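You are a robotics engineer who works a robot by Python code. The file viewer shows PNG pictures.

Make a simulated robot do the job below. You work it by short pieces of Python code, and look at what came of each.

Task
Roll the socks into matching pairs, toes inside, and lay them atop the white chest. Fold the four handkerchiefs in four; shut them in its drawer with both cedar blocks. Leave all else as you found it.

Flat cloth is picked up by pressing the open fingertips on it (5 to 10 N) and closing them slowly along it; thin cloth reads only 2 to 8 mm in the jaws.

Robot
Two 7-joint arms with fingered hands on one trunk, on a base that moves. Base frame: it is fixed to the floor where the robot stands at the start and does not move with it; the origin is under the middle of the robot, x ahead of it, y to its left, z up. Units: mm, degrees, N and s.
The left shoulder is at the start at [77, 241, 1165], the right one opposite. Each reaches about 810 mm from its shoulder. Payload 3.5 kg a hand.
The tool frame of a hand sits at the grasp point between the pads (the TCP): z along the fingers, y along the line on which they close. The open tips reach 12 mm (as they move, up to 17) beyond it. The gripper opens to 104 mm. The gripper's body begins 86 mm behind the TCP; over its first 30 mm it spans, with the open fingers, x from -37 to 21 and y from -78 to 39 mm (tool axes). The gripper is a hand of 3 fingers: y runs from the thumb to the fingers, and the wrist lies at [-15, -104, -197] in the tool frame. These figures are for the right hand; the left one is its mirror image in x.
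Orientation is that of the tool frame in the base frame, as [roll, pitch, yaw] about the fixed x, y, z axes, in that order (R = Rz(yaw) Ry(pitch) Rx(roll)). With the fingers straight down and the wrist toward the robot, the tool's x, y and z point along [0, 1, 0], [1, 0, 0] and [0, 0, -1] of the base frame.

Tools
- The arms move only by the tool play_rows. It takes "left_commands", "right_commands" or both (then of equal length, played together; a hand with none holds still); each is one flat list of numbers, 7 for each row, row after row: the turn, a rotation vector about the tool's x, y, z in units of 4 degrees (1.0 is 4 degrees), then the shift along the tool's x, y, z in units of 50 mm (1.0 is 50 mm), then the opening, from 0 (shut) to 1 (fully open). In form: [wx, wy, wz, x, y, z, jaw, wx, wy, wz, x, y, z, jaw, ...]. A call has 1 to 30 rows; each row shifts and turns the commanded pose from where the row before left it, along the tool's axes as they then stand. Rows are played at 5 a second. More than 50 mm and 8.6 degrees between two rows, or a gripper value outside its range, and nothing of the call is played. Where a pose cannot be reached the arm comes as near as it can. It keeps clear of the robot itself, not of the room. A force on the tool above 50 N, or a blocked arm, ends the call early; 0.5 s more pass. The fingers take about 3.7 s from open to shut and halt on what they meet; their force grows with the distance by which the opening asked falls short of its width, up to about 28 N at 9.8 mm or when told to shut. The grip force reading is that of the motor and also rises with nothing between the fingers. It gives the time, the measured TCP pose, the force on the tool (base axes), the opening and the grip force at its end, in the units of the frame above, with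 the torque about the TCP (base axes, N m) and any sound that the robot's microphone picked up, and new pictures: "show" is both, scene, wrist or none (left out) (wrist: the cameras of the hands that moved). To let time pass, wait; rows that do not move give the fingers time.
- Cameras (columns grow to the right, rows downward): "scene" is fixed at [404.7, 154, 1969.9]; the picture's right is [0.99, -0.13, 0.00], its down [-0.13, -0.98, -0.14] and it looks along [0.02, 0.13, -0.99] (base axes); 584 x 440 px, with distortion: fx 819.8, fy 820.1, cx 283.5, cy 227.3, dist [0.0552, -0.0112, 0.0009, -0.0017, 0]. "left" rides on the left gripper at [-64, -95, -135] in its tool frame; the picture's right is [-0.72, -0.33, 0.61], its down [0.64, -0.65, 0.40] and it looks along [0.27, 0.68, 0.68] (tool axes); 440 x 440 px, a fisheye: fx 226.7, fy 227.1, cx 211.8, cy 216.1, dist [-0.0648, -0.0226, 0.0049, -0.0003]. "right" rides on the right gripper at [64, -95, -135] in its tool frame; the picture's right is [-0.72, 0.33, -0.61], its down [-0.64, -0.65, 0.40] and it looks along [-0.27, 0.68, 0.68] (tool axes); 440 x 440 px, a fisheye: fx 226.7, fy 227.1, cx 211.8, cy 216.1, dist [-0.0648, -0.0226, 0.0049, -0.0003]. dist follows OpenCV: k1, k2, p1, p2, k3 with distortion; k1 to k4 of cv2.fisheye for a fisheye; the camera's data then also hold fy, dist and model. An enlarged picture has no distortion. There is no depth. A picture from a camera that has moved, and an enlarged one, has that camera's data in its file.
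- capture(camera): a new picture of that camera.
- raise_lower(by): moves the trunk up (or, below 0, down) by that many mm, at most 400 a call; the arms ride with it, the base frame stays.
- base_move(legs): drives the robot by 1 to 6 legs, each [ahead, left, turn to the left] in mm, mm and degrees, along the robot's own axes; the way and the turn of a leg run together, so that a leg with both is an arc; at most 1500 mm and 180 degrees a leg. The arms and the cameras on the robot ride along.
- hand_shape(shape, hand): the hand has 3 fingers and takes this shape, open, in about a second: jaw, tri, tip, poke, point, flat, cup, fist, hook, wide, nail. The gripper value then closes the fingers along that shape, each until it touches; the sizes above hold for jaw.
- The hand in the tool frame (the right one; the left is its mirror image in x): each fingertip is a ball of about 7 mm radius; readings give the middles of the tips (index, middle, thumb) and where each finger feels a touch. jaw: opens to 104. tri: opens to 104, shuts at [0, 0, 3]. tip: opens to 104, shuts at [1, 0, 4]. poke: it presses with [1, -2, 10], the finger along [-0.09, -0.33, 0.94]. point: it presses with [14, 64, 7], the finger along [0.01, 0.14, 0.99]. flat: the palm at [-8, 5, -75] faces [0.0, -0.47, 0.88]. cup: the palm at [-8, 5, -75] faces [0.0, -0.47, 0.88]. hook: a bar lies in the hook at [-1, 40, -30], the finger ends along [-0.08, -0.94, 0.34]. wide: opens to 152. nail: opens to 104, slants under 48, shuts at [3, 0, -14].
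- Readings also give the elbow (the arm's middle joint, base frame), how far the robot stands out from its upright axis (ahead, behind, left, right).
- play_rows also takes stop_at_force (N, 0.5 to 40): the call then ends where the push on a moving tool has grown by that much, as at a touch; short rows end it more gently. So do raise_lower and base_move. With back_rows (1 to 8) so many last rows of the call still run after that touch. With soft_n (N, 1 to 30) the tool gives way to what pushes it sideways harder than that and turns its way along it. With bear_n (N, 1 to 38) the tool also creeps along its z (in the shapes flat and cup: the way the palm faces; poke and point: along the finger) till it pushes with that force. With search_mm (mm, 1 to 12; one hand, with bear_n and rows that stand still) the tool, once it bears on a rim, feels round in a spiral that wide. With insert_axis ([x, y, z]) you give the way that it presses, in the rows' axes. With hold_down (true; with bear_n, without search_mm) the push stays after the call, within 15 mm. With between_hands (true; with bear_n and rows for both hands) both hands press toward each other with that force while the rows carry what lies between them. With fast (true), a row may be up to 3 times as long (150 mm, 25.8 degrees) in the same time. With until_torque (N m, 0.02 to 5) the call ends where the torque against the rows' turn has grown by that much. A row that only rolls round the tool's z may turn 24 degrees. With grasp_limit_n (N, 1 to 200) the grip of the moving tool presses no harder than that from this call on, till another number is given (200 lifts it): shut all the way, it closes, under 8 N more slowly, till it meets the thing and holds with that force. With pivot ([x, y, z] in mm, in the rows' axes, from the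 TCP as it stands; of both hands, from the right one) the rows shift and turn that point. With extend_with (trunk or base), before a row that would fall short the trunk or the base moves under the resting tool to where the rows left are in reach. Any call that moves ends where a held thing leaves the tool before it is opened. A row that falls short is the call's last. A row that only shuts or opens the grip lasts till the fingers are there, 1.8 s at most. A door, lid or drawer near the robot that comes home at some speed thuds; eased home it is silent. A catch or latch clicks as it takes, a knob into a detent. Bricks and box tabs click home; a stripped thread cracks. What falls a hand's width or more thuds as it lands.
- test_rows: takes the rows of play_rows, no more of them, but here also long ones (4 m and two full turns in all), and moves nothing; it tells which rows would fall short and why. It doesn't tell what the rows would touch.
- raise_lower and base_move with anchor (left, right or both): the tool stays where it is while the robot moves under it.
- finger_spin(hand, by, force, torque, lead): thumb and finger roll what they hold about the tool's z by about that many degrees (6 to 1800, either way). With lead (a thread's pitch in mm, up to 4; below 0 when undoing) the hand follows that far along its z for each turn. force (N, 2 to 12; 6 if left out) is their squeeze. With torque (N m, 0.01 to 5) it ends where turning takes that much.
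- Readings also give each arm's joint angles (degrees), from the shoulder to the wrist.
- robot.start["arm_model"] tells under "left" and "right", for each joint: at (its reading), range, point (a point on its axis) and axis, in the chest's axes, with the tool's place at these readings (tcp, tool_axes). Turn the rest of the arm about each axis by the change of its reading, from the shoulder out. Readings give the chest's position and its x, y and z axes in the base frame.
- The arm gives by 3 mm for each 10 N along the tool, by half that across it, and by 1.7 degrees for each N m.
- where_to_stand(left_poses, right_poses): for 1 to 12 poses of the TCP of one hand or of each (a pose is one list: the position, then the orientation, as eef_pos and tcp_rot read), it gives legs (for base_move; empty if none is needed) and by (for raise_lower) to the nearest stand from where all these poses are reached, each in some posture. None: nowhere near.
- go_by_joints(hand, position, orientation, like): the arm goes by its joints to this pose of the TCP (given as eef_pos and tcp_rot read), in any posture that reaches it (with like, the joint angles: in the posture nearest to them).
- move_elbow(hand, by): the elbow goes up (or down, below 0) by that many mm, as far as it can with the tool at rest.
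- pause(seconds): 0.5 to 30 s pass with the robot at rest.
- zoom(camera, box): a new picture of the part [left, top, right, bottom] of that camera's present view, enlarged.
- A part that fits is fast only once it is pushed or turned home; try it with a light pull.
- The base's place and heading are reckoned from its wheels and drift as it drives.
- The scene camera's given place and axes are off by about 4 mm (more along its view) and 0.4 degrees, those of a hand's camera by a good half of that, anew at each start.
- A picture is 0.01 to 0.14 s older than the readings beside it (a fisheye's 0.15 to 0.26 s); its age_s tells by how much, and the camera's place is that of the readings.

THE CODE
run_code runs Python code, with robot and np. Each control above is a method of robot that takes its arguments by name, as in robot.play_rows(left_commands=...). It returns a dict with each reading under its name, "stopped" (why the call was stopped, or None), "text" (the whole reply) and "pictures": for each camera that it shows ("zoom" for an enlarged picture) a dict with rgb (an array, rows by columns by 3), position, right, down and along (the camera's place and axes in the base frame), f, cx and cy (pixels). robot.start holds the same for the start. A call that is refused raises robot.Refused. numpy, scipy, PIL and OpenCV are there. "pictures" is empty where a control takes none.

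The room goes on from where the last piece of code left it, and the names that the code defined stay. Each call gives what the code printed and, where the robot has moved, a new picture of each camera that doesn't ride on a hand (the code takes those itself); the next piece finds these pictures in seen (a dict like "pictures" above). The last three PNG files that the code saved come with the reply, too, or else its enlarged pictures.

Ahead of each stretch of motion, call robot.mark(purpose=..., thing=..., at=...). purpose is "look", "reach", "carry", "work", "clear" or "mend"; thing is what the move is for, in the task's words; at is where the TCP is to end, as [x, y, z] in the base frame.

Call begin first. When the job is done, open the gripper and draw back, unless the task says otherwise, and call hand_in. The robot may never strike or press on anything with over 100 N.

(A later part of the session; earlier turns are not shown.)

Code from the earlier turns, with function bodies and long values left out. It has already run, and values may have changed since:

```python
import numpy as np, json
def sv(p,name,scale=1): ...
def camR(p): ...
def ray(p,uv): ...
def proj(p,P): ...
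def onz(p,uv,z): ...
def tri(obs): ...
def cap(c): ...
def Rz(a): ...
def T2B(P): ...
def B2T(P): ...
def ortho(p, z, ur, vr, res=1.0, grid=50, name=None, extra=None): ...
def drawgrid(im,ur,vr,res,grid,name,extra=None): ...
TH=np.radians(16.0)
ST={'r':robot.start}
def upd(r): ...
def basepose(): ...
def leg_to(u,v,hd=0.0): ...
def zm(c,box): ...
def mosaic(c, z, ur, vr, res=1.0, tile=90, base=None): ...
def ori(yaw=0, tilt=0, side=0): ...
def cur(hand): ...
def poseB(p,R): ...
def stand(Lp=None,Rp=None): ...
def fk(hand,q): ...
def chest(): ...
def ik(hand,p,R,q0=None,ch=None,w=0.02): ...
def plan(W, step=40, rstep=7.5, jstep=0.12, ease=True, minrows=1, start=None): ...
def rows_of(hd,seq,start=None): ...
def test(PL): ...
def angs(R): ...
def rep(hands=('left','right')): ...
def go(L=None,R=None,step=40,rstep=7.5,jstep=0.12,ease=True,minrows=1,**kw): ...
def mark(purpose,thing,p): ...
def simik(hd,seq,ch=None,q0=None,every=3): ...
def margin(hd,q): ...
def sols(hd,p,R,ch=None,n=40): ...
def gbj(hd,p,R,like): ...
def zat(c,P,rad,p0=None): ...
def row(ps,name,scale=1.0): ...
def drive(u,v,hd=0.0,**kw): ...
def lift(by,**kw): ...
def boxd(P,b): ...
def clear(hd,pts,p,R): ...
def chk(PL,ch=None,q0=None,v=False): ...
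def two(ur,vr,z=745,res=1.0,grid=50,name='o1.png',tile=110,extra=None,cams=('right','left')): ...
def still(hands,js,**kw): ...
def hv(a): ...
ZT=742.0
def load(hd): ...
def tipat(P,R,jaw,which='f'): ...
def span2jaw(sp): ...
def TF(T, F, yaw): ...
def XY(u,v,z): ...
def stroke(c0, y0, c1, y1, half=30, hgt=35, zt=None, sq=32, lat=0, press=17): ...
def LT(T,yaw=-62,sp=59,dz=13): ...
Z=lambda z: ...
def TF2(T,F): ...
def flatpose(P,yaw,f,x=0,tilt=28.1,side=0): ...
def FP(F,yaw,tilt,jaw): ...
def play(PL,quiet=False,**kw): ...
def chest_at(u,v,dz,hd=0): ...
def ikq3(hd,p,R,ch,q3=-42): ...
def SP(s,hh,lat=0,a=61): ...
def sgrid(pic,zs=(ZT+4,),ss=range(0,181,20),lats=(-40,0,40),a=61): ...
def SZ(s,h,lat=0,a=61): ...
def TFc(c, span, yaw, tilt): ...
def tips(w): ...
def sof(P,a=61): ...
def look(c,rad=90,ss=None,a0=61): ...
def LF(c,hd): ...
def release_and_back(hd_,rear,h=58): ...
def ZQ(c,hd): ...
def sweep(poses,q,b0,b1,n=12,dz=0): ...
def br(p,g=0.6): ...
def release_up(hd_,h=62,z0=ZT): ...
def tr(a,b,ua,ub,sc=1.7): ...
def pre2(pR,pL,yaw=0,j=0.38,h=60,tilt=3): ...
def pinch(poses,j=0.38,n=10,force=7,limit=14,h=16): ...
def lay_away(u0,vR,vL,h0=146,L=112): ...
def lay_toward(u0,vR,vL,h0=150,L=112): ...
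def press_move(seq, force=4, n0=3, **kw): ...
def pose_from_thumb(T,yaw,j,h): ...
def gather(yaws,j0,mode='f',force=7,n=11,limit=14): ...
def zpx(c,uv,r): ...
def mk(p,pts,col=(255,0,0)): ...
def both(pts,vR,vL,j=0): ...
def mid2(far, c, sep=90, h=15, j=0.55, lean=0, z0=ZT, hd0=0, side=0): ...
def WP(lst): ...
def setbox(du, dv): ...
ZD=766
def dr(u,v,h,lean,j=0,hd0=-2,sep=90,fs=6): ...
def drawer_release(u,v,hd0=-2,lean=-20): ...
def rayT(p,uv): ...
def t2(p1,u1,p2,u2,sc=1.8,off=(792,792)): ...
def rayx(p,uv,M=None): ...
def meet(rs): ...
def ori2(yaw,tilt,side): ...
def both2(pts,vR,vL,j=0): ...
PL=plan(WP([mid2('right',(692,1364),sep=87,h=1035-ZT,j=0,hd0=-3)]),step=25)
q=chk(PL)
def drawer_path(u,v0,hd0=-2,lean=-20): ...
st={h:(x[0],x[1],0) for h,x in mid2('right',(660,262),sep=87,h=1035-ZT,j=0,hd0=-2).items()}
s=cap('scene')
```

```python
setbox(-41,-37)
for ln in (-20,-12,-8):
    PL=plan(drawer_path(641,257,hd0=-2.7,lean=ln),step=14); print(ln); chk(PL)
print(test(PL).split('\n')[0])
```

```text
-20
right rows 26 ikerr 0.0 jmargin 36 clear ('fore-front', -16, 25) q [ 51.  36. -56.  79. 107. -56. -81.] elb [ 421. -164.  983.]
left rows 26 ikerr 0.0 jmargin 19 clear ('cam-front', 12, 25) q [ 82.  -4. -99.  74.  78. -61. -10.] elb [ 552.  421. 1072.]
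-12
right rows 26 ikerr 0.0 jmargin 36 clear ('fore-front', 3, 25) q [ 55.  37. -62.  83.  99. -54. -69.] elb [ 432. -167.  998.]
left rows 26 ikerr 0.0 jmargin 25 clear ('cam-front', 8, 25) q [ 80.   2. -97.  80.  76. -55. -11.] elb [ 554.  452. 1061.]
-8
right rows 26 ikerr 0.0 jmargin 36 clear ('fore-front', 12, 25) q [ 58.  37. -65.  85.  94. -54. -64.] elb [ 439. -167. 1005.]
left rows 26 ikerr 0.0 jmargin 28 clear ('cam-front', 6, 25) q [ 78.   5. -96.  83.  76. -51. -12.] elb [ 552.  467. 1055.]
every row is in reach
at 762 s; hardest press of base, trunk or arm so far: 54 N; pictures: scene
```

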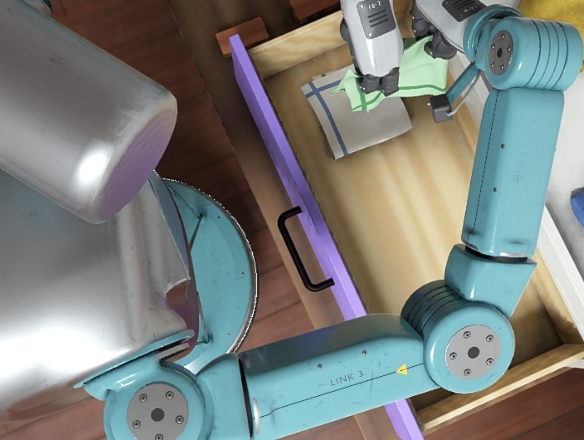

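```python
def dr(u,v,h,lean,j=0,hd0=-2,sep=87,fs=6,rk=0.45):
    m=mid2('right',(u,v),sep=sep,h=h,j=j,lean=lean,z0=ZD,hd0=hd0)
    m['right']=(m['right'][0],ori(hd0+90,-lean*rk,-fs),j); return m
PL=plan(drawer_path(641,257,hd0=-2.7,lean=-20),step=13); chk(PL); t=test(PL).split('\n')[0]; print(t)
if t.startswith('every'):
    mark('carry','green handkerchief',PL['right'][-1][0]); play(PL)
    a2=cap('right'); b2=cap('left'); row([br(a2,0.8),br(b2,0.8)],'o1.png',1.8)
```

```text
right rows 28 ikerr 0.0 jmargin 36 clear ('fore-front', 10, 27) q [ 57.  37. -64.  85.  95. -54. -65.] elb [ 437. -167. 1003.]
left rows 28 ikerr 0.0 jmargin 19 clear ('cam-front', 12, 27) q [ 82.  -4. -99.  74.  78. -61. -10.] elb [ 552.  421. 1072.]
every row is in reach
right p [677.4 119.1 787.6] yaw/tilt/side [87.2  8.8 -6.2] F [-1.4  0.6  3. ] w 3.1 grip 13.7 tips [[5.5, 8.9, 4.1], [-9.9, 7.7, 3.8], [1.7, -6.2, 2.1]] q [56.6, 36.5, -63.0, 84.9, 94.2, -54.8, -64.8] elb [ 436. -168. 1002.]
left p [590.9 123.6 786.4] yaw/tilt/side [-92.7 -20.1   0.2] F [0.6 1.2 0. ] w 7.3 grip 13.7 tips [[-4.9, 9.9, 3.0], [11.4, 10.7, 3.6], [-0.3, -3.3, 0.3]] q [81.3, -3.7, -98.7, 74.4, 77.2, -61.7, -9.6] elb [ 551.  420. 1071.]
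t 769.8 stopped None []
at 770 s; hardest press of base, trunk or arm so far: 54 N; pictures: scene, o1.png
```

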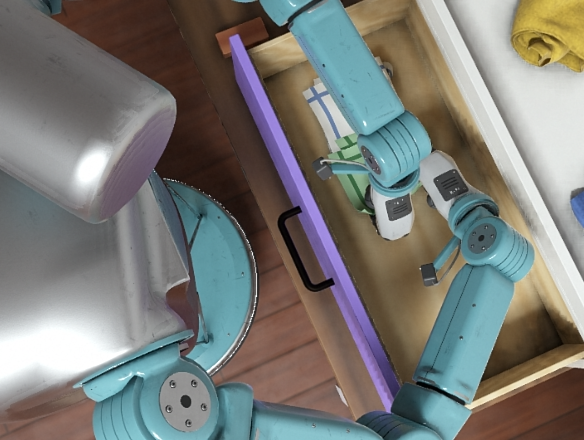

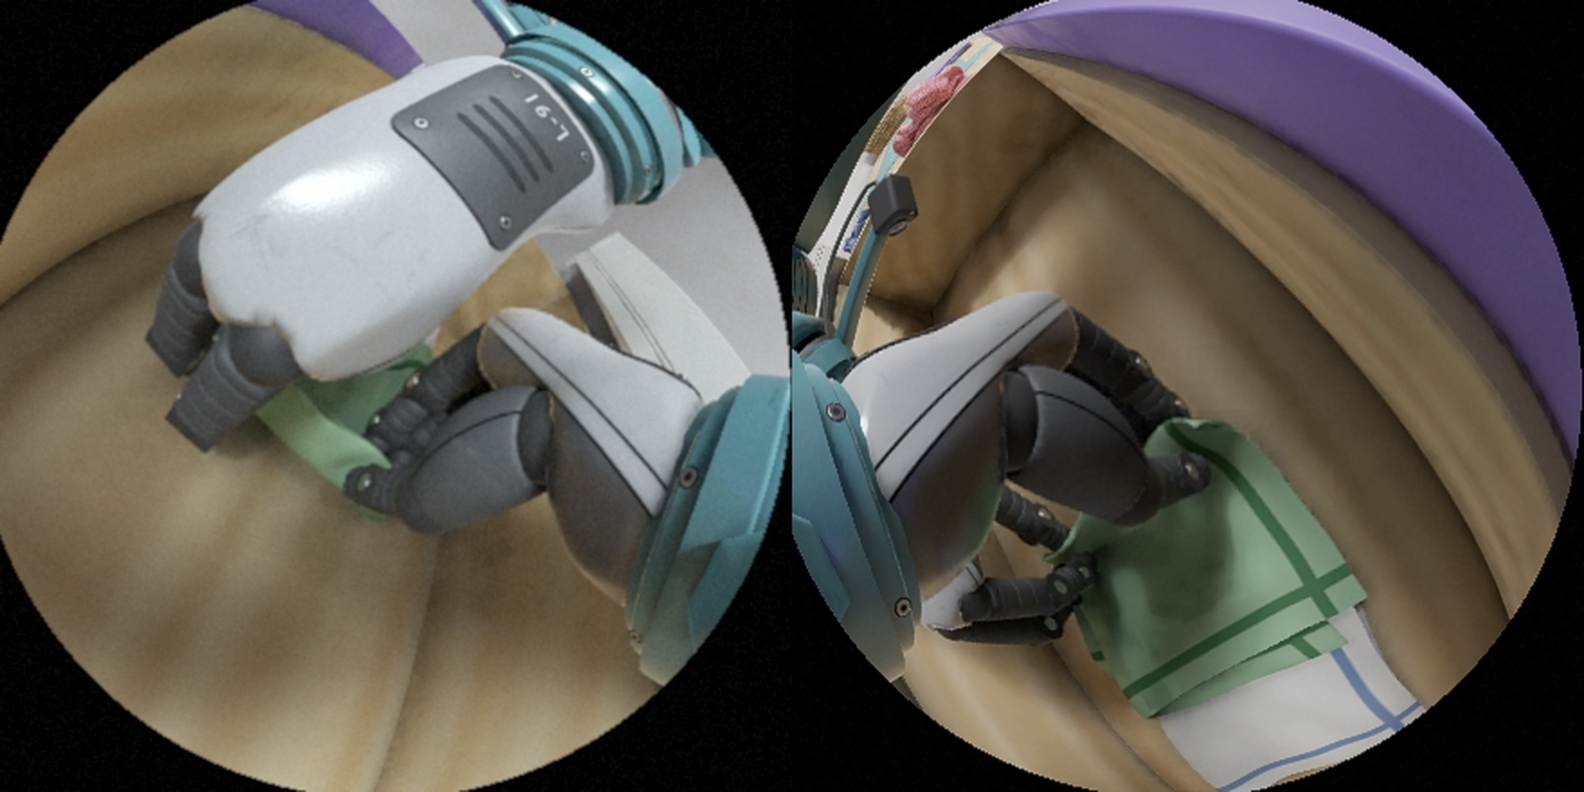

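```python
z1=zat('right',XY(685,125,775),50); z2=zat('left',XY(690,160,772),60); row([br(z1,0.6),br(z2,0.6)],'o1.png',1.8)
z3=zm('scene',[320,90,470,240]); row([z3],'o2.png',1.5)
```

```text
at 770 s; hardest press of base, trunk or arm so far: 54 N; pictures: o1.png, o2.png
```

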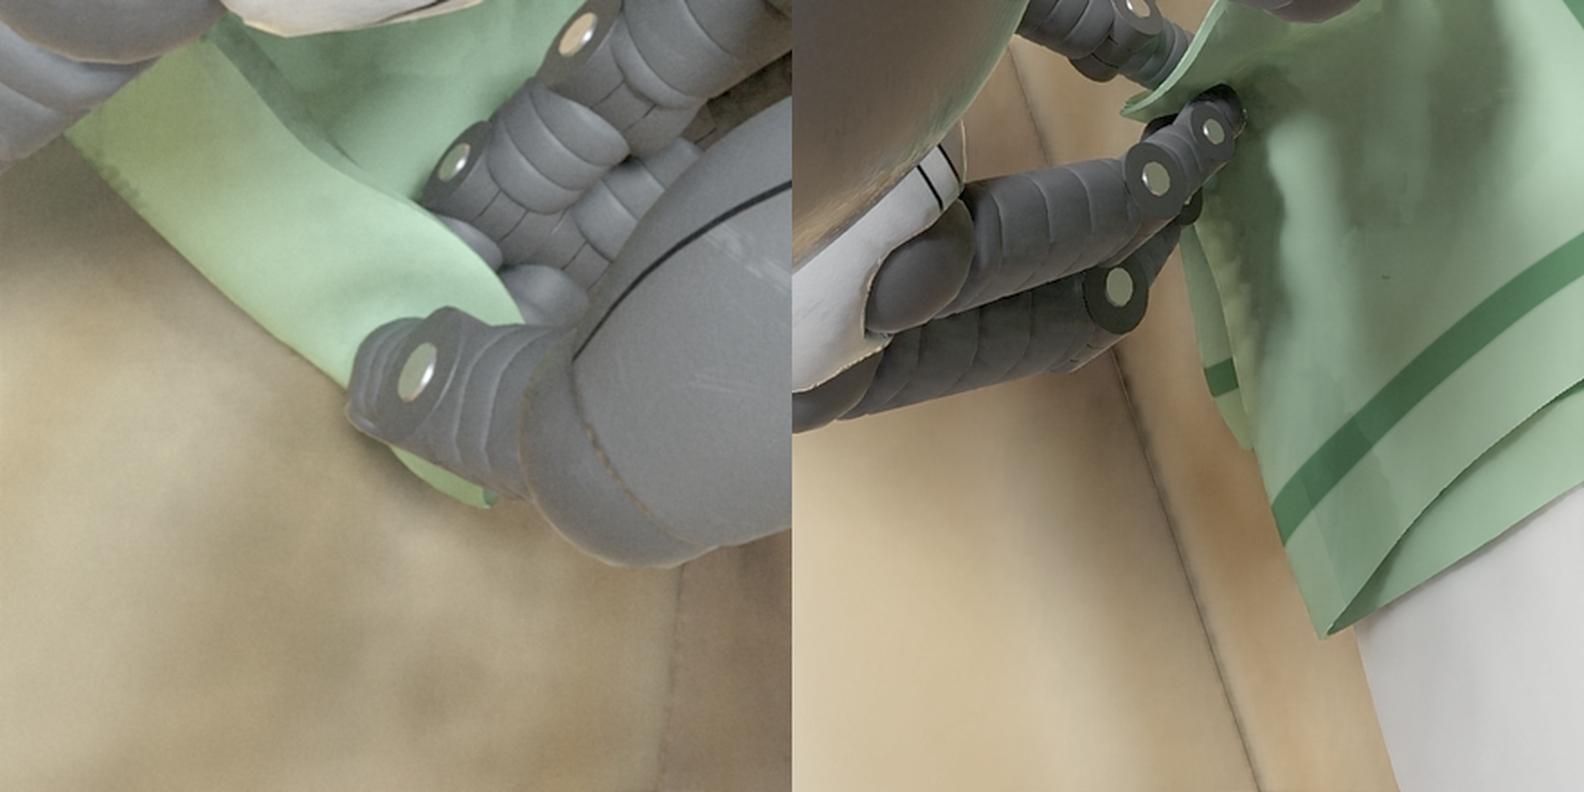

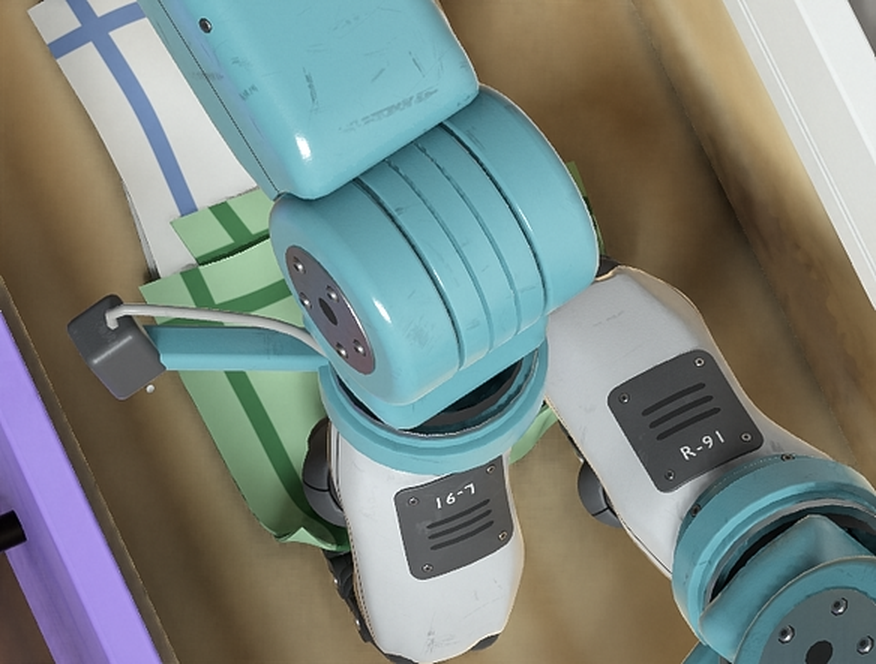

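```python
for nm,uv,z in (('low corner',(1250,448),770),('low stripe',(1212,380),770),('low edge',(1183,245),772),('up corner',(1325,638),778),('up stripe',(1278,520),776)):
    print(nm,B2T(onz(z2,(np.array(uv)-[792,0])/1.8,z)[0]).round(0))
for nm,uv,z in (('r piece',(490,508),772),('r piece2',(392,450),772),('bottom',(200,265),769)):
    print(nm,B2T(onz(z1,np.array(uv)/1.8,z)[0]).round(0))
```

```text
low corner [720. 194. 770.]
low stripe [723. 177. 770.]
low edge [711. 146. 772.]
up corner [712. 230. 778.]
up stripe [714. 208. 776.]
r piece [708. 116. 772.]
r piece2 [688. 113. 772.]
bottom [652. 119. 769.]
at 770 s; hardest press of base, trunk or arm so far: 54 N; pictures: none, as the robot has not moved
```

```python
d=hv(-92.7)
def dp(s,h,l,j=0,sp=87): return dr(641+s*d[0],257+s*d[1],h,l,j=j,hd0=-2.7,sep=sp)
PL=plan(WP([dp(147,28,-20),dp(170,23,-20)]),step=8); chk(PL); t=test(PL).split('\n')[0]; print(t)
if t.startswith('every'):
    mark('mend','green handkerchief',PL['right'][-1][0]); play(PL)
    z1=zat('right',XY(685,90,775),50); z2=zat('left',XY(660,140,772),85); row([br(z1,0.6),br(z2,0.6)],'o1.png',1.8)
```

```text
right rows 6 ikerr 0.0 jmargin 58 clear ('fore-front', 11, 0) q [ 56.  40. -61.  84.  98. -57. -69.] elb [ 424. -183. 1007.]
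left rows 6 ikerr 0.0 jmargin 12 clear ('cam-front', 13, 5) q [ 81. -11. -98.  66.  79. -62. -12.] elb [ 540.  384. 1071.]
every row is in reach
right p [676.8  85.3 788.2] yaw/tilt/side [87.3  9.1 -5.7] F [-1.1  0.4  2.1] w 3.1 grip 13.8 tips [[5.5, 8.9, 4.1], [-9.9, 7.7, 3.8], [1.7, -6.2, 2.1]] q [56.5, 40.5, -62.2, 84.2, 99.2, -56.3, -69.7] elb [ 427. -184. 1009.]
left p [589.1  89.6 789.2] yaw/tilt/side [-92.7 -20.2  -0.3] F [1.  0.9 0.1] w 7.3 grip 13.3 tips [[-4.9, 9.9, 3.0], [11.4, 10.7, 3.6], [-0.3, -3.3, 0.3]] q [77.9, -10.4, -93.4, 65.5, 74.7, -65.6, -12.9] elb [ 537.  386. 1058.]
t 771.7 stopped None []
at 772 s; hardest press of base, trunk or arm so far: 54 N; pictures: scene, o1.png
```

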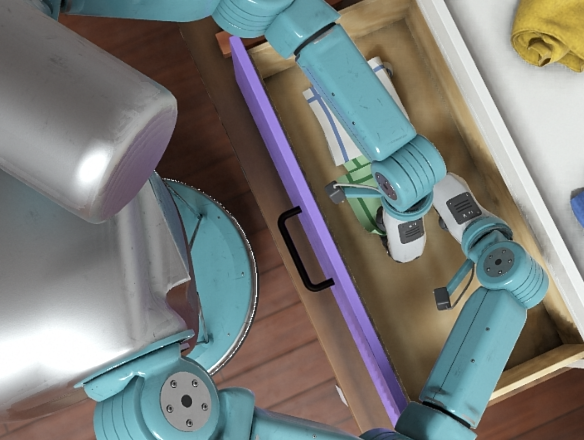

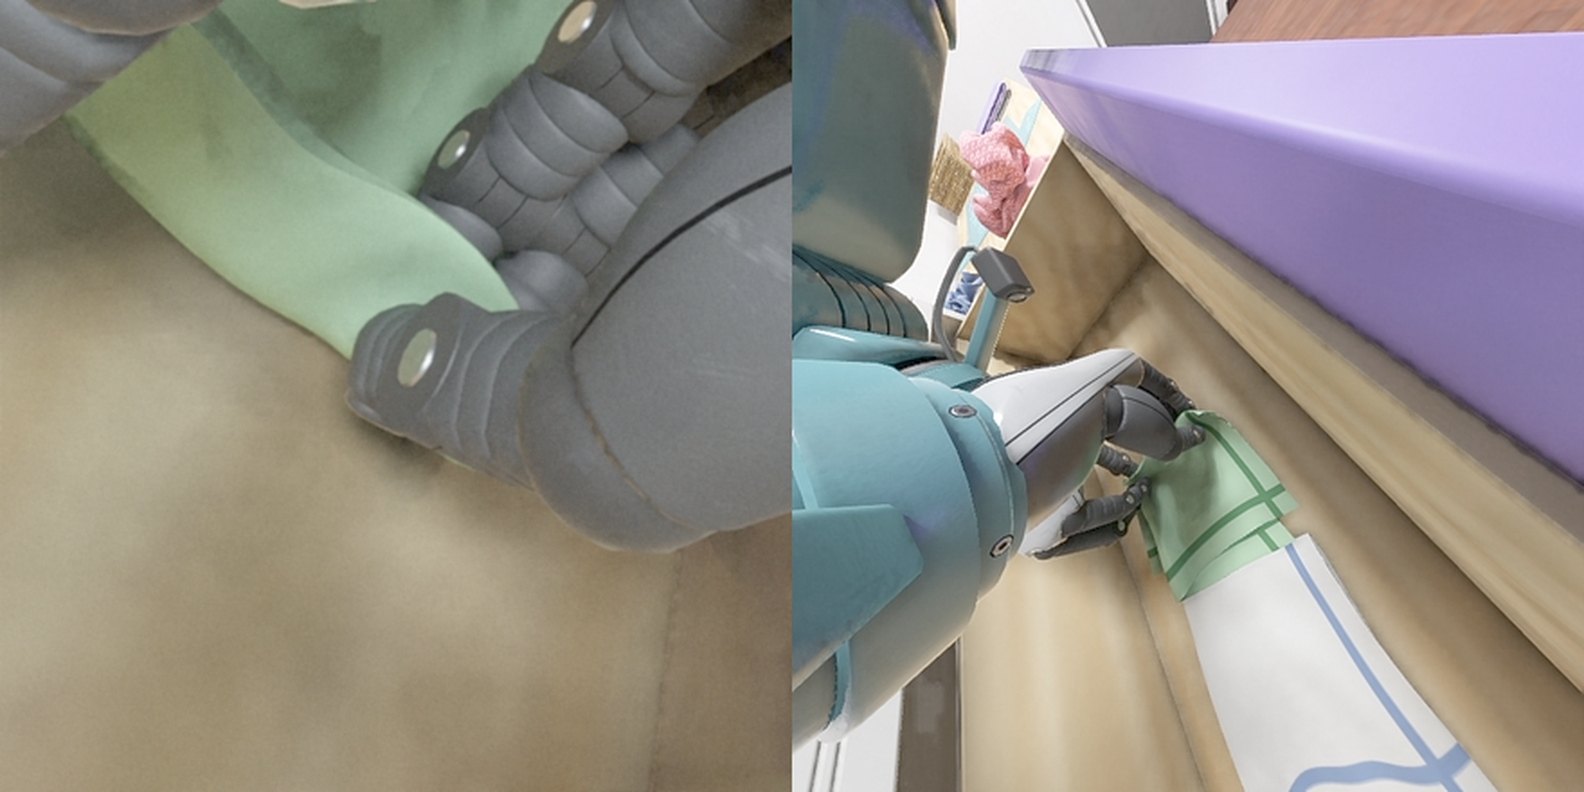

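```python
PL=plan(WP([dp(182,21,-20,0.24),dp(196,38,-15,0.3),dp(192,110,-6,0.3,94),dp(170,215,0,0.3,104)]),step=24,jstep=0.05); chk(PL); t=test(PL).split('\n')[0]; print(t)
if t.startswith('every'):
    mark('clear','green handkerchief',PL['right'][-1][0]); play(PL)
    two((520,760),(20,360),z=772,res=0.6,cams=('left',))
    z3=zm('scene',[290,40,490,240]); row([z3],'o2.png',1.5)
```

```text
right rows 16 ikerr 0.0 jmargin 39 clear ('fore-front', 13, 0) q [ 80.  42. -60.  96.  97. -76. -43.] elb [ 469. -192. 1100.]
left rows 16 ikerr 0.0 jmargin 10 clear ('cam-front', 12, 3) q [ 89.   5. -76.  94.  82. -67.  -4.] elb [ 569.  465. 1117.]
every row is in reach
right p [684.5  84.9 980.6] yaw/tilt/side [87.6  0.2 -6. ] F [0.8 0.6 0.2] w 31.8 grip 0.1 tips [[6.0, 22.1, 4.0], [-11.4, 22.8, 4.1], [0.4, -23.0, 3.2]] q [79.8, 41.8, -60.2, 96.4, 97.5, -75.9, -43.0] elb [ 468. -192. 1100.]
left p [580.8  90.4 980.7] yaw/tilt/side [-92.5   0.1   0. ] F [-0.2  0.6 -0.5] w 30.8 grip 0.0 tips [[-5.4, 22.3, 4.3], [10.5, 23.2, 3.8], [0.0, -24.0, 3.3]] q [88.9, 5.2, -76.3, 93.9, 82.5, -66.2, -3.3] elb [ 570.  466. 1119.]
t 777.9 stopped None []
at 778 s; hardest press of base, trunk or arm so far: 54 N; pictures: scene, o1.png, o2.png
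```

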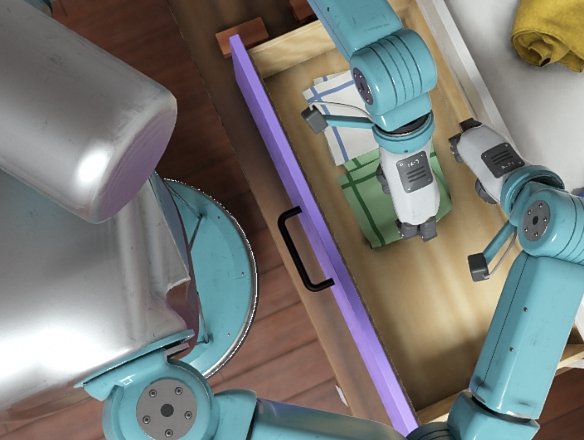

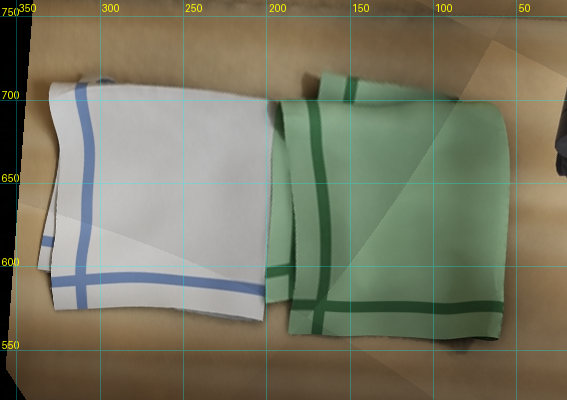

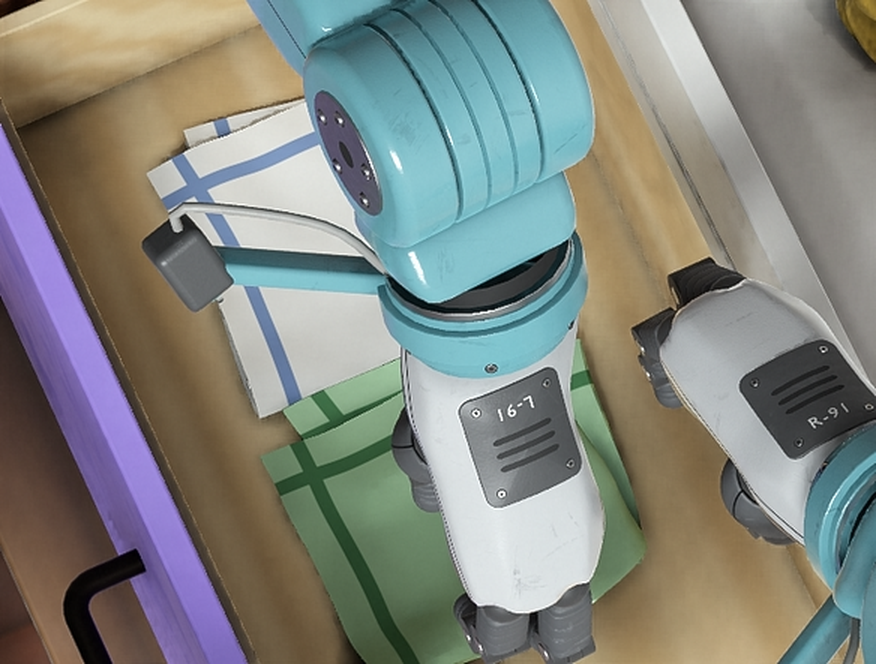

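```python
q={h:ST['r'][h+'_joint angles'] for h in ('right','left')}
poses={h:(cur(h)[0],cur(h)[1],0) for h in ('right','left')}
sweep(poses,q,(180,246,-2.9),(195,700,-3))
qs={'right':[77,15,-72,61,53,-47,20],'left':[70,20,-72,70,45,-60,25]}
for dz in (0,-50,-100):
  for bu in (278,):
    ch=chest_at(bu,1100,dz,-5); print(dz,ch[0].round(0))
    chk({'right':[(XY(958,1004,752),ori(-5,0),0)],'left':[(XY(975,1185,752),ori(-5,0),0)]},ch=ch,q0=qs)
```

```text
right sweep ('hand-chest', 78, np.float64(0.73)) end [699. 538. 981.]
left sweep ('hand-front', 135, np.float64(0.0)) end [596. 544. 981.]
0 [ 335. 1095. 1168.]
right rows 1 ikerr 0.0 jmargin 15 clear ('hand-table', 62, 0) q [ 74.  -8. -79.  23.  38. -44.  48.] elb [ 608.  901. 1043.]
left rows 1 ikerr 0.0 jmargin 36 clear ('hand-table', 62, 0) q [ 68.  13. -69.  47.  34. -49.  43.] elb [ 641. 1350. 1019.]
-50 [ 355. 1093. 1118.]
right rows 1 ikerr 0.0 jmargin 27 clear ('hand-table', 62, 0) q [ 77.   4. -75.  52.  32. -61.  56.] elb [629. 835. 990.]
left rows 1 ikerr 0.0 jmargin 43 clear ('hand-table', 62, 0) q [ 71.  20. -66.  65.  33. -61.  47.] elb [ 658. 1387.  974.]
-100 [ 374. 1092. 1068.]
right rows 1 ikerr 0.0 jmargin 32 clear ('hand-table', 62, 0) q [ 82.   9. -72.  67.  32. -71.  58.] elb [649. 806. 949.]
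left rows 1 ikerr 0.0 jmargin 45 clear ('hand-table', 62, 0) q [ 76.  25. -64.  78.  34. -70.  49.] elb [ 677. 1409.  934.]
at 778 s; hardest press of base, trunk or arm so far: 54 N; pictures: none, as the robot has not moved
```

```python
mark('reach','pink handkerchief',XY(940,1000,752))
b=basepose()
def legs_via(pts):
    b=basepose(); P=B2T([b[0],b[1],0])[:2]; h=b[2]-np.degrees(TH); out=[]
    for u,v,hd in pts:
        # arc leg: chord turned by half of the turn
        d=np.array([u,v])-P; dth=hd-h; a=np.radians(h+dth/2); loc=np.array([[np.cos(a),np.sin(a)],[-np.sin(a),np.cos(a)]])@d
        out.append([float(loc[0]),float(loc[1]),float(dth)]); P=np.array([u,v]); h=hd
    return out
print(leg_to(250,1095,-5),legs_via([(250,1095,-5)]))
sweep(poses,q,(180,246,-2.9),(252,1095,-5),n=24)
```

```text
[10.863674278796454, 852.3505937528338, -2.0999999999999996] [[10.863066211669, 852.3028855498617, -2.0999999999999996]]
right sweep ('hand-chest', 72, np.float64(0.39)) end [750. 916. 981.]
left sweep ('hand-chest', 129, np.float64(0.35)) end [647. 925. 981.]
at 778 s; hardest press of base, trunk or arm so far: 54 N; pictures: none, as the robot has not moved
```

```python
drive(252,1090,-5)
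W={'right':[(XY(800,950,930),ori(45,4),0.42),(XY(880,985,870),ori(5,4),0.55)],'left':[(XY(720,1080,940),ori(-55,4),0.42),(XY(880,1200,880),ori(-15,4),0.55)]}
PL=plan(W,step=30,rstep=7.5,jstep=0.06); chk(PL); t=test(PL).split('\n')[0]; print(t)
if t.startswith('every'):
    play(PL); two((740,1140),(900,1300),z=744,res=0.6)
```

```text
base [ 255.65 1108.16] -4.800000000000001 stopped None
right rows 15 ikerr 0.0 jmargin 41 clear ('hand-table', 178, 14) q [ 71.  20. -67.  82.  32. -69.  49.] elb [ 565.  764. 1036.]
left rows 15 ikerr 0.0 jmargin 27 clear ('hand-table', 188, 14) q [ 75.  35. -73.  93.  40. -64.  51.] elb [ 605. 1471. 1065.]
every row is in reach
right p [879.7 985.  870.5] yaw/tilt/side [5.1 4.2 0.2] F [0.1 0.3 0.9] w 55.3 grip 0.1 tips [[5.9, 35.5, 3.7], [-11.1, 35.2, 3.6], [-0.6, -35.6, 2.5]] q [71.3, 20.2, -68.0, 82.1, 32.4, -68.2, 49.4] elb [ 566.  762. 1039.]
left p [ 879.6 1199.5  879.7] yaw/tilt/side [-14.9   4.1  -0.3] F [-0.6  0.7  0.2] w 56.0 grip 0.1 tips [[-5.6, 34.8, 3.6], [10.7, 36.1, 4.4], [-0.2, -36.4, 3.5]] q [75.3, 35.2, -74.4, 93.0, 40.1, -63.9, 51.5] elb [ 605. 1472. 1068.]
t 786.2 stopped None []
at 786 s; hardest press of base, trunk or arm so far: 54 N; pictures: scene, o1.png
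```

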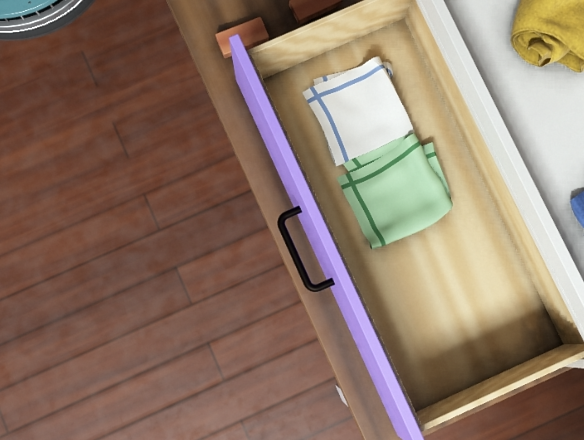

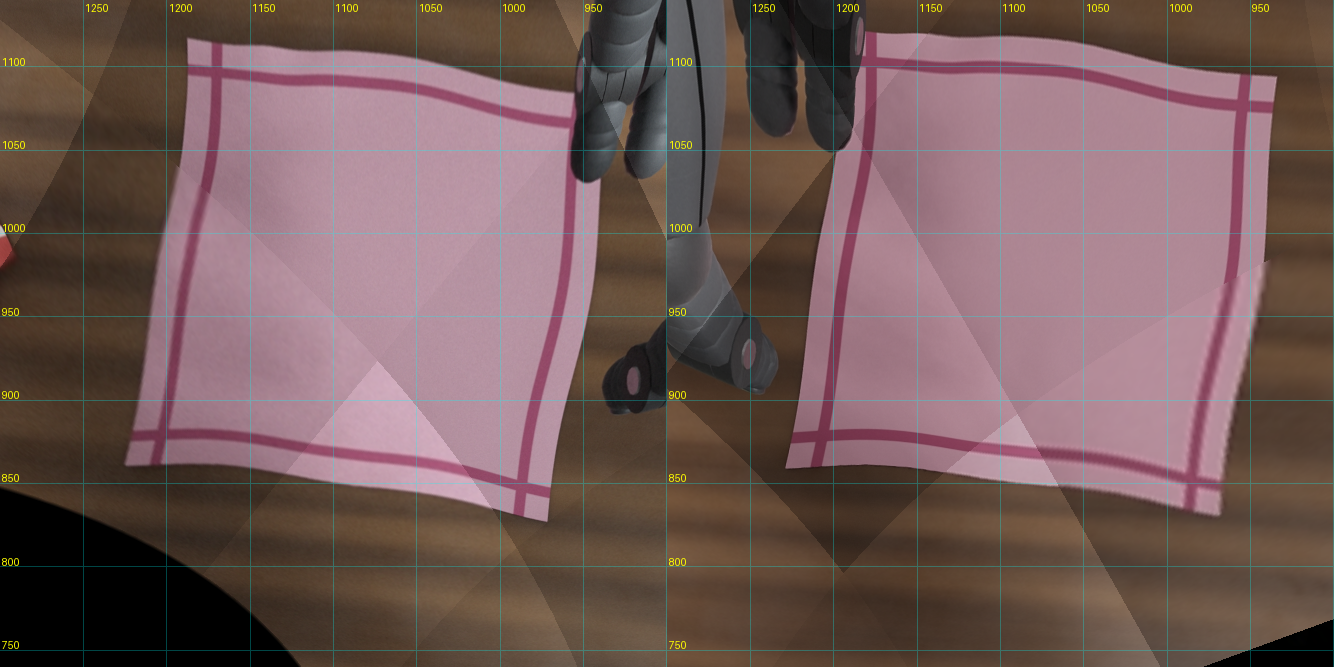

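```python
drive(291,1100,-6)
PR=XY(961,976,ZT+15)
W={'right':[(PR+XY(-8,0,45),ori(-5,0),0.57),(PR,ori(-7,0),0.57)],'left':[(XY(925,1205,860),ori(-12,2),0.57),(XY(935,1210,850),ori(-10,0),0.57)]}
PL=plan(W,step=18,rstep=7.5,jstep=0.06); chk(PL); t=test(PL).split('\n')[0]; print(t)
two((780,1140),(900,1260),z=744,res=0.6)
```

```text
base [ 289.51 1099.6 ] -6.0 stopped None
right rows 9 ikerr 0.0 jmargin 21 clear ('hand-table', 67, 8) q [ 70.  -2. -70.  35.  29. -50.  49.] elb [ 610.  863. 1030.]
left rows 9 ikerr 0.0 jmargin 51 clear ('hand-table', 160, 8) q [ 74.  34. -75.  84.  42. -63.  50.] elb [ 648. 1451. 1063.]
every row is in reach
at 787 s; hardest press of base, trunk or arm so far: 54 N; pictures: scene, o1.png
```

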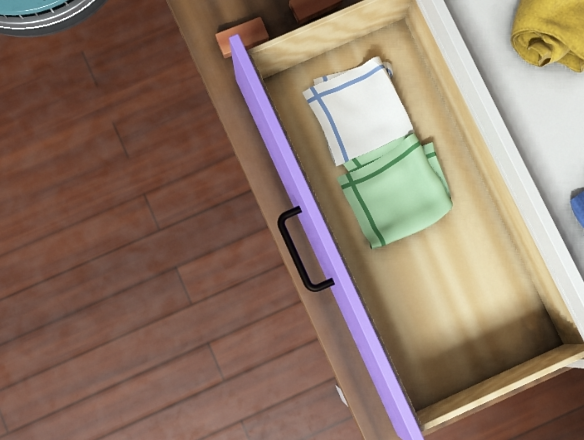

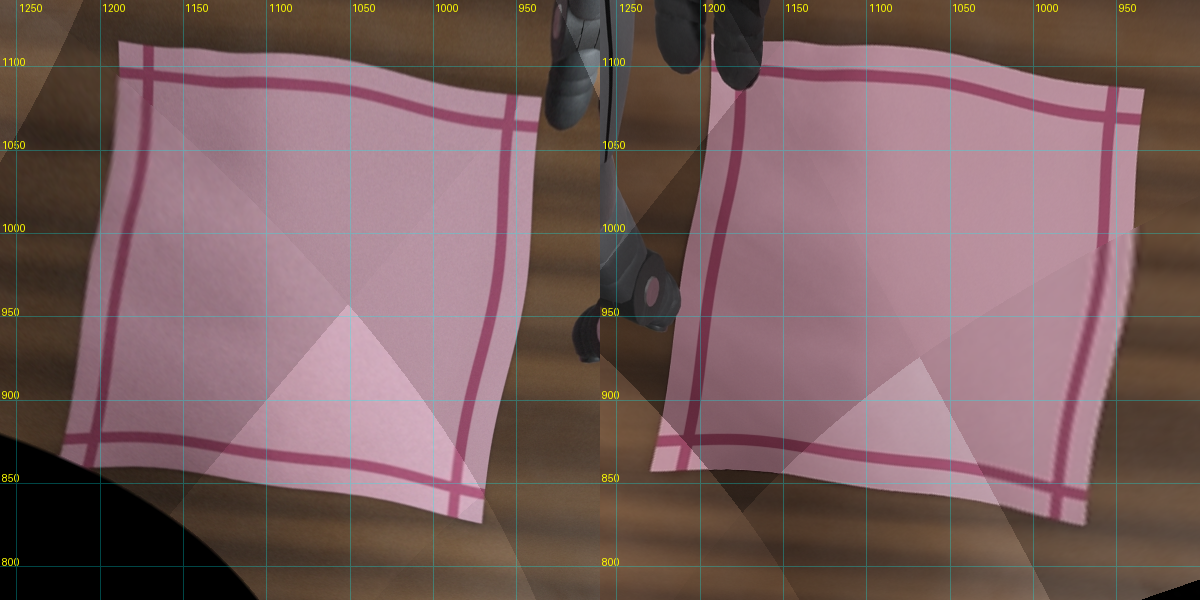

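```python
PR=XY(958,975,ZT+15)
W={'right':[(PR+XY(-8,0,45),ori(-5,0),0.57),(PR,ori(-8,0),0.57)],'left':[(XY(925,1205,860),ori(-12,2),0.57),(XY(935,1215,850),ori(-10,0),0.57)]}
PL=plan(W,step=18,rstep=7.5,jstep=0.06)
mark('reach','pink handkerchief',PR); play(PL,quiet=True)
mark('work','pink handkerchief',PR-XY(0,0,5))
gather({'right':-8},0.57,mode='c',n=12)
z1=zat('left',PR,70); z2=zat('right',PR,70); row([br(z2,0.8),br(z1,0.7)],'o2.png',1.8)
two((780,1140),(900,1260),z=744,res=0.6,cams=('left',))
```

```text
right p [960.  976.5 751.4] yaw/tilt/side [-7.8  0.3  0.1] F [1.5 0.5 7.2] w 12.9 grip 14.3 tips [[5.6, 8.8, 3.0], [-10.5, 13.0, 2.1], [0.2, -5.5, -0.5]] q [69.1, -2.8, -68.3, 34.0, 26.2, -49.4, 50.2] elb [ 608.  866. 1026.]
t 794.1 stopped None []
at 794 s; hardest press of base, trunk or arm so far: 54 N; pictures: scene, o2.png, o1.png
```

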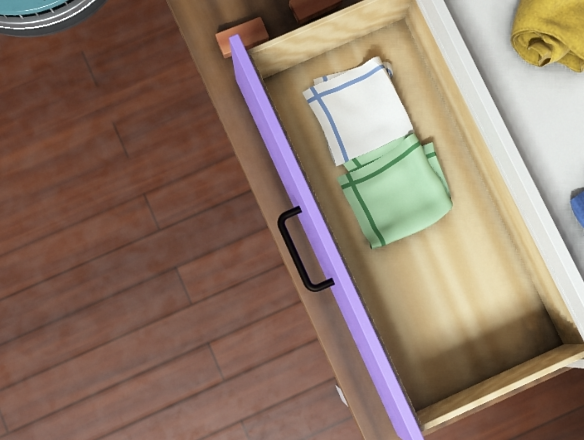

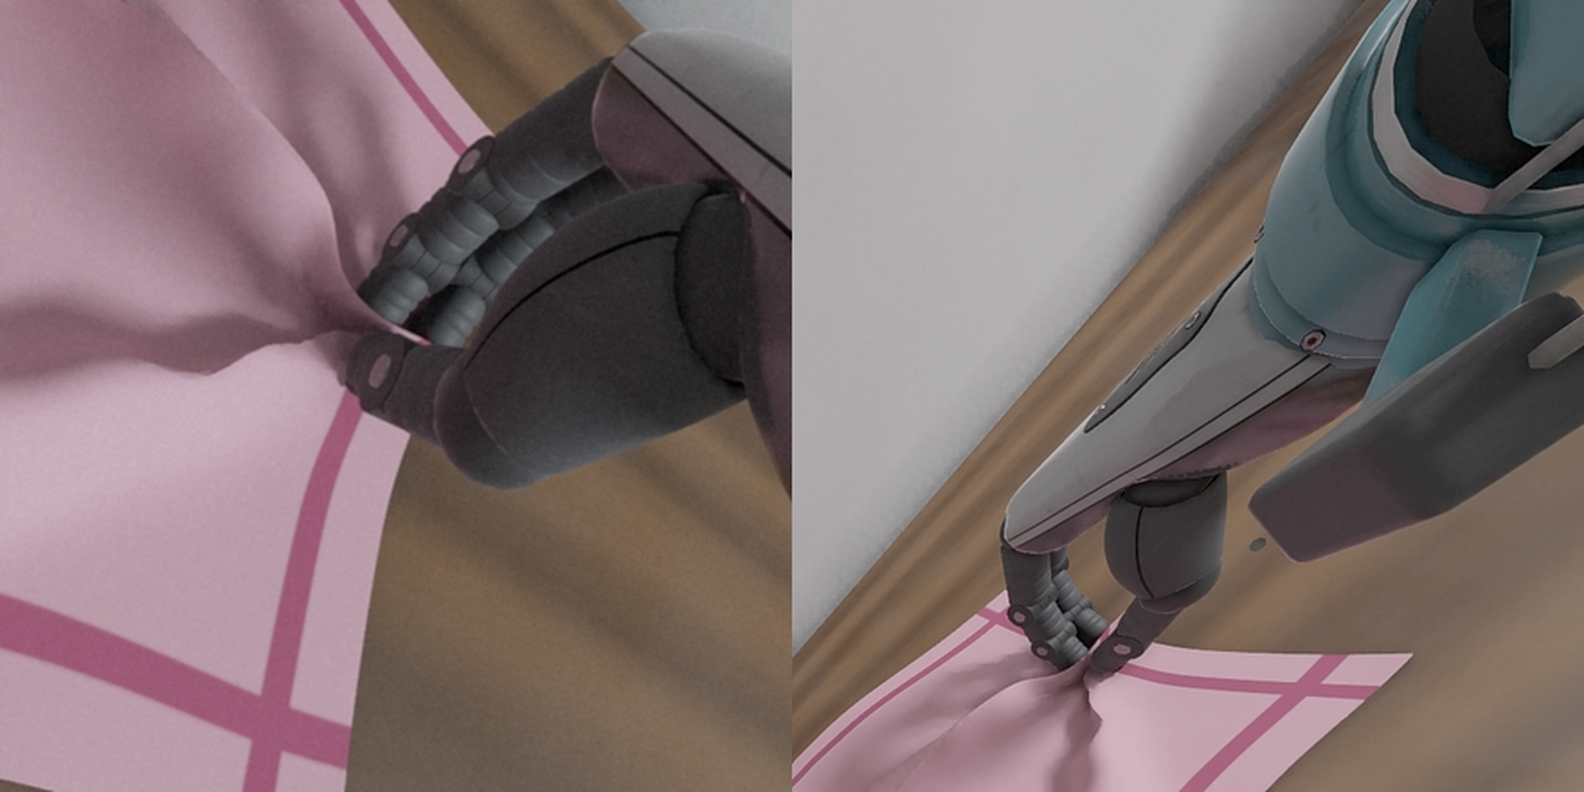

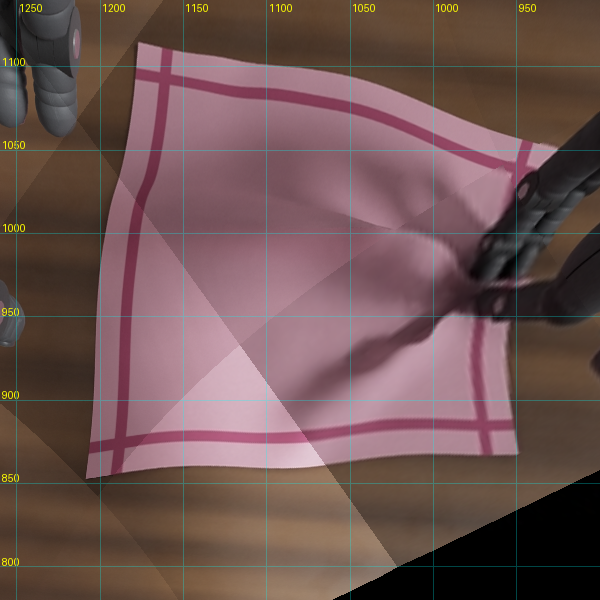

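```python
W={'right':[(XY(960,982,ZT+45),ori(-7,0),0),(XY(958,1000,ZT+135),ori(-6,2),0)],'left':[(XY(945,1215,842),ori(-10,0),0.57),(XY(950,1212,835),ori(-8,0),0.57)]}
PL=plan(W,step=16,rstep=7.5); chk(PL); t=test(PL).split('\n')[0]; print(t)
if t.startswith('every'):
    play(PL); a2=cap('right'); b2=cap('left'); row([br(a2,0.8),br(b2,0.8)],'o2.png',1.8)
    two((820,1140),(920,1260),z=744,res=0.6)
```

```text
right rows 10 ikerr 0.0 jmargin 21 clear ('hand-table', 70, 0) q [ 76.   4. -66.  58.  29. -70.  52.] elb [ 622.  829. 1059.]
left rows 10 ikerr 0.0 jmargin 53 clear ('hand-table', 145, 7) q [ 74.  31. -74.  78.  41. -61.  50.] elb [ 651. 1438. 1056.]
every row is in reach
right p [956.9 998.5 872.8] yaw/tilt/side [-6.4  1.5  0.1] F [0.7 0.5 0.4] w 12.2 grip 13.8 tips [[4.6, 9.7, 2.9], [-11.8, 11.6, 1.4], [0.2, -5.5, -0.5]] q [75.9, 4.0, -66.1, 58.1, 29.1, -69.7, 52.4] elb [ 622.  828. 1058.]
left p [ 950.7 1212.   834.8] yaw/tilt/side [-8.  -0.1 -0.4] F [-0.2  0.8  0. ] w 57.4 grip 0.0 tips [[-5.8, 36.1, 3.9], [10.7, 36.1, 4.4], [-0.3, -36.7, 3.5]] q [73.3, 31.5, -73.8, 78.1, 41.3, -60.9, 49.7] elb [ 651. 1438. 1055.]
t 796.7 stopped None []
at 797 s; hardest press of base, trunk or arm so far: 54 N; pictures: scene, o2.png, o1.png
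```

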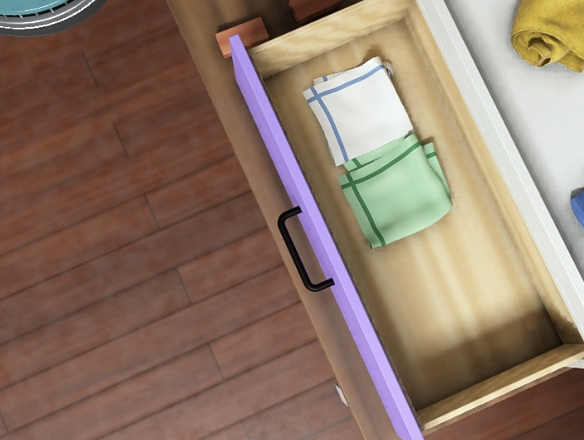

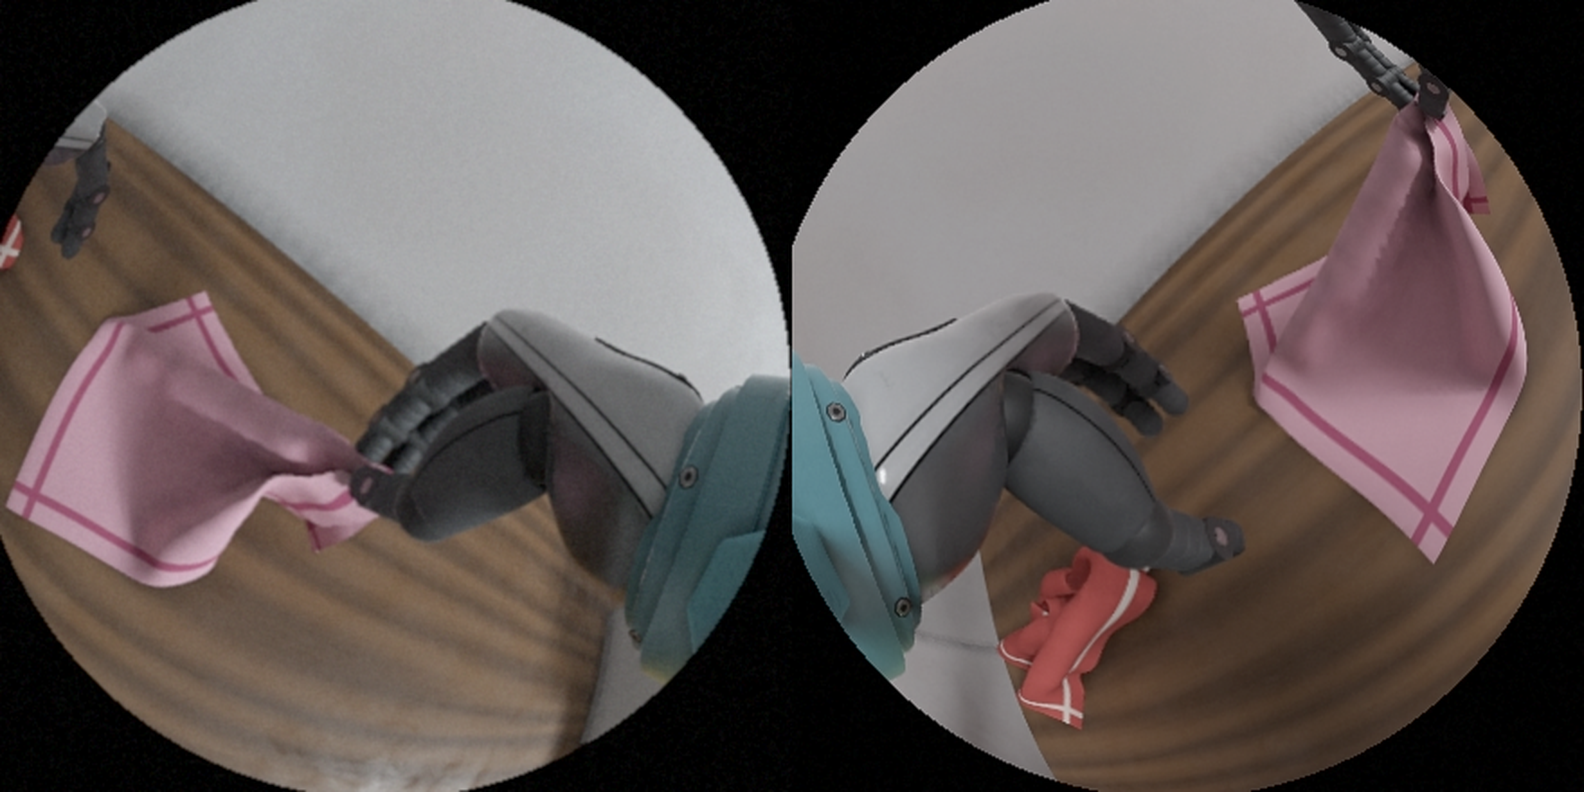

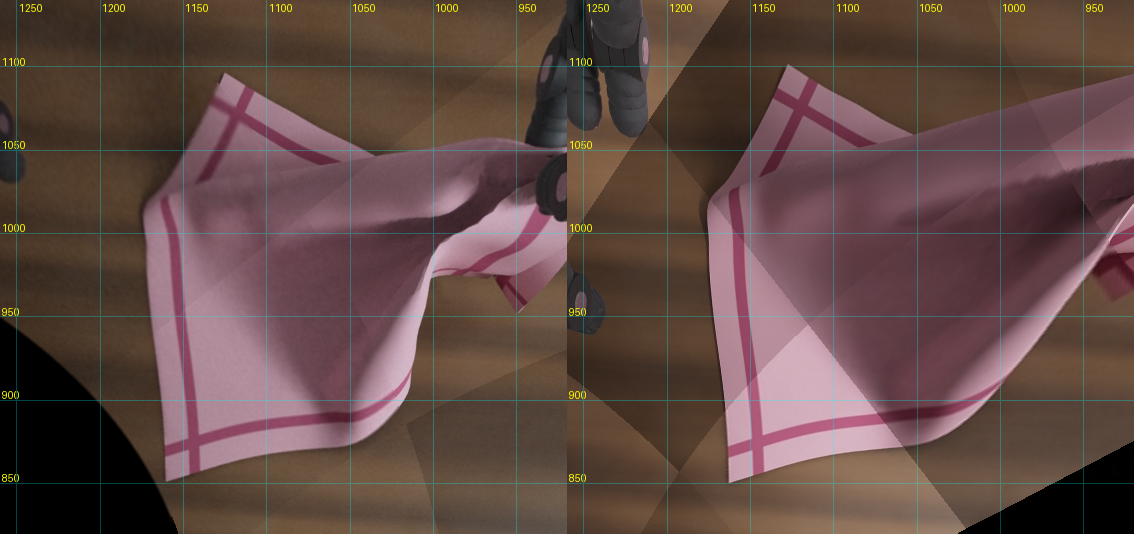

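```python
PLf=XY(980,1143,ZT+15)
W={'left':[(PLf+XY(-6,10,40),ori(-3,0),0.57),(PLf,ori(0,0),0.57)]}
PL=plan(W,step=16,rstep=7.5); chk(PL); t=test(PL).split('\n')[0]; print(t)
```

```text
left rows 9 ikerr 0.0 jmargin 32 clear ('hand-table', 67, 8) q [ 71.   9. -77.  46.  33. -52.  57.] elb [ 661. 1321. 1030.]
every row is in reach
at 797 s; hardest press of base, trunk or arm so far: 54 N; pictures: scene
```

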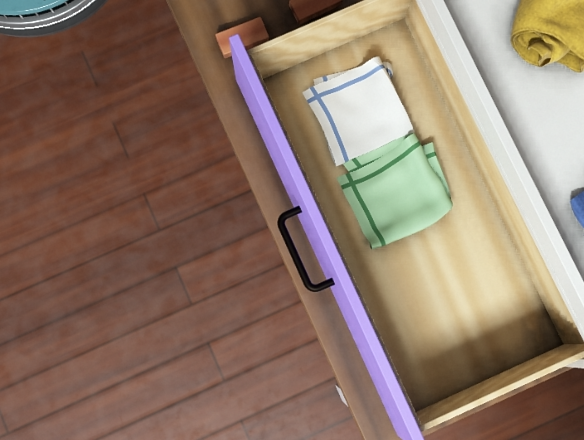

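```python
mark('reach','pink handkerchief',PLf); play(PL,quiet=True)
mark('work','pink handkerchief',PLf-XY(0,0,5))
gather({'left':0},0.57,mode='c',n=12)
z1=zat('left',PLf,70); z2=zat('right',PLf,80); row([br(z2,0.8),br(z1,0.7)],'o2.png',1.8)
two((820,1140),(1000,1260),z=744,res=0.6)
```

```text
left p [ 980.7 1143.2  751.7] yaw/tilt/side [-0.   0.2  0.3] F [1.1 0.6 7. ] w 10.5 grip 13.7 tips [[-5.5, 9.2, 3.0], [10.6, 9.4, 1.7], [-2.2, -4.7, -0.1]] q [70.1, 7.6, -74.9, 43.7, 31.2, -51.5, 55.6] elb [ 658. 1316. 1026.]
t 802.7 stopped None []
at 803 s; hardest press of base, trunk or arm so far: 54 N; pictures: scene, o2.png, o1.png
```

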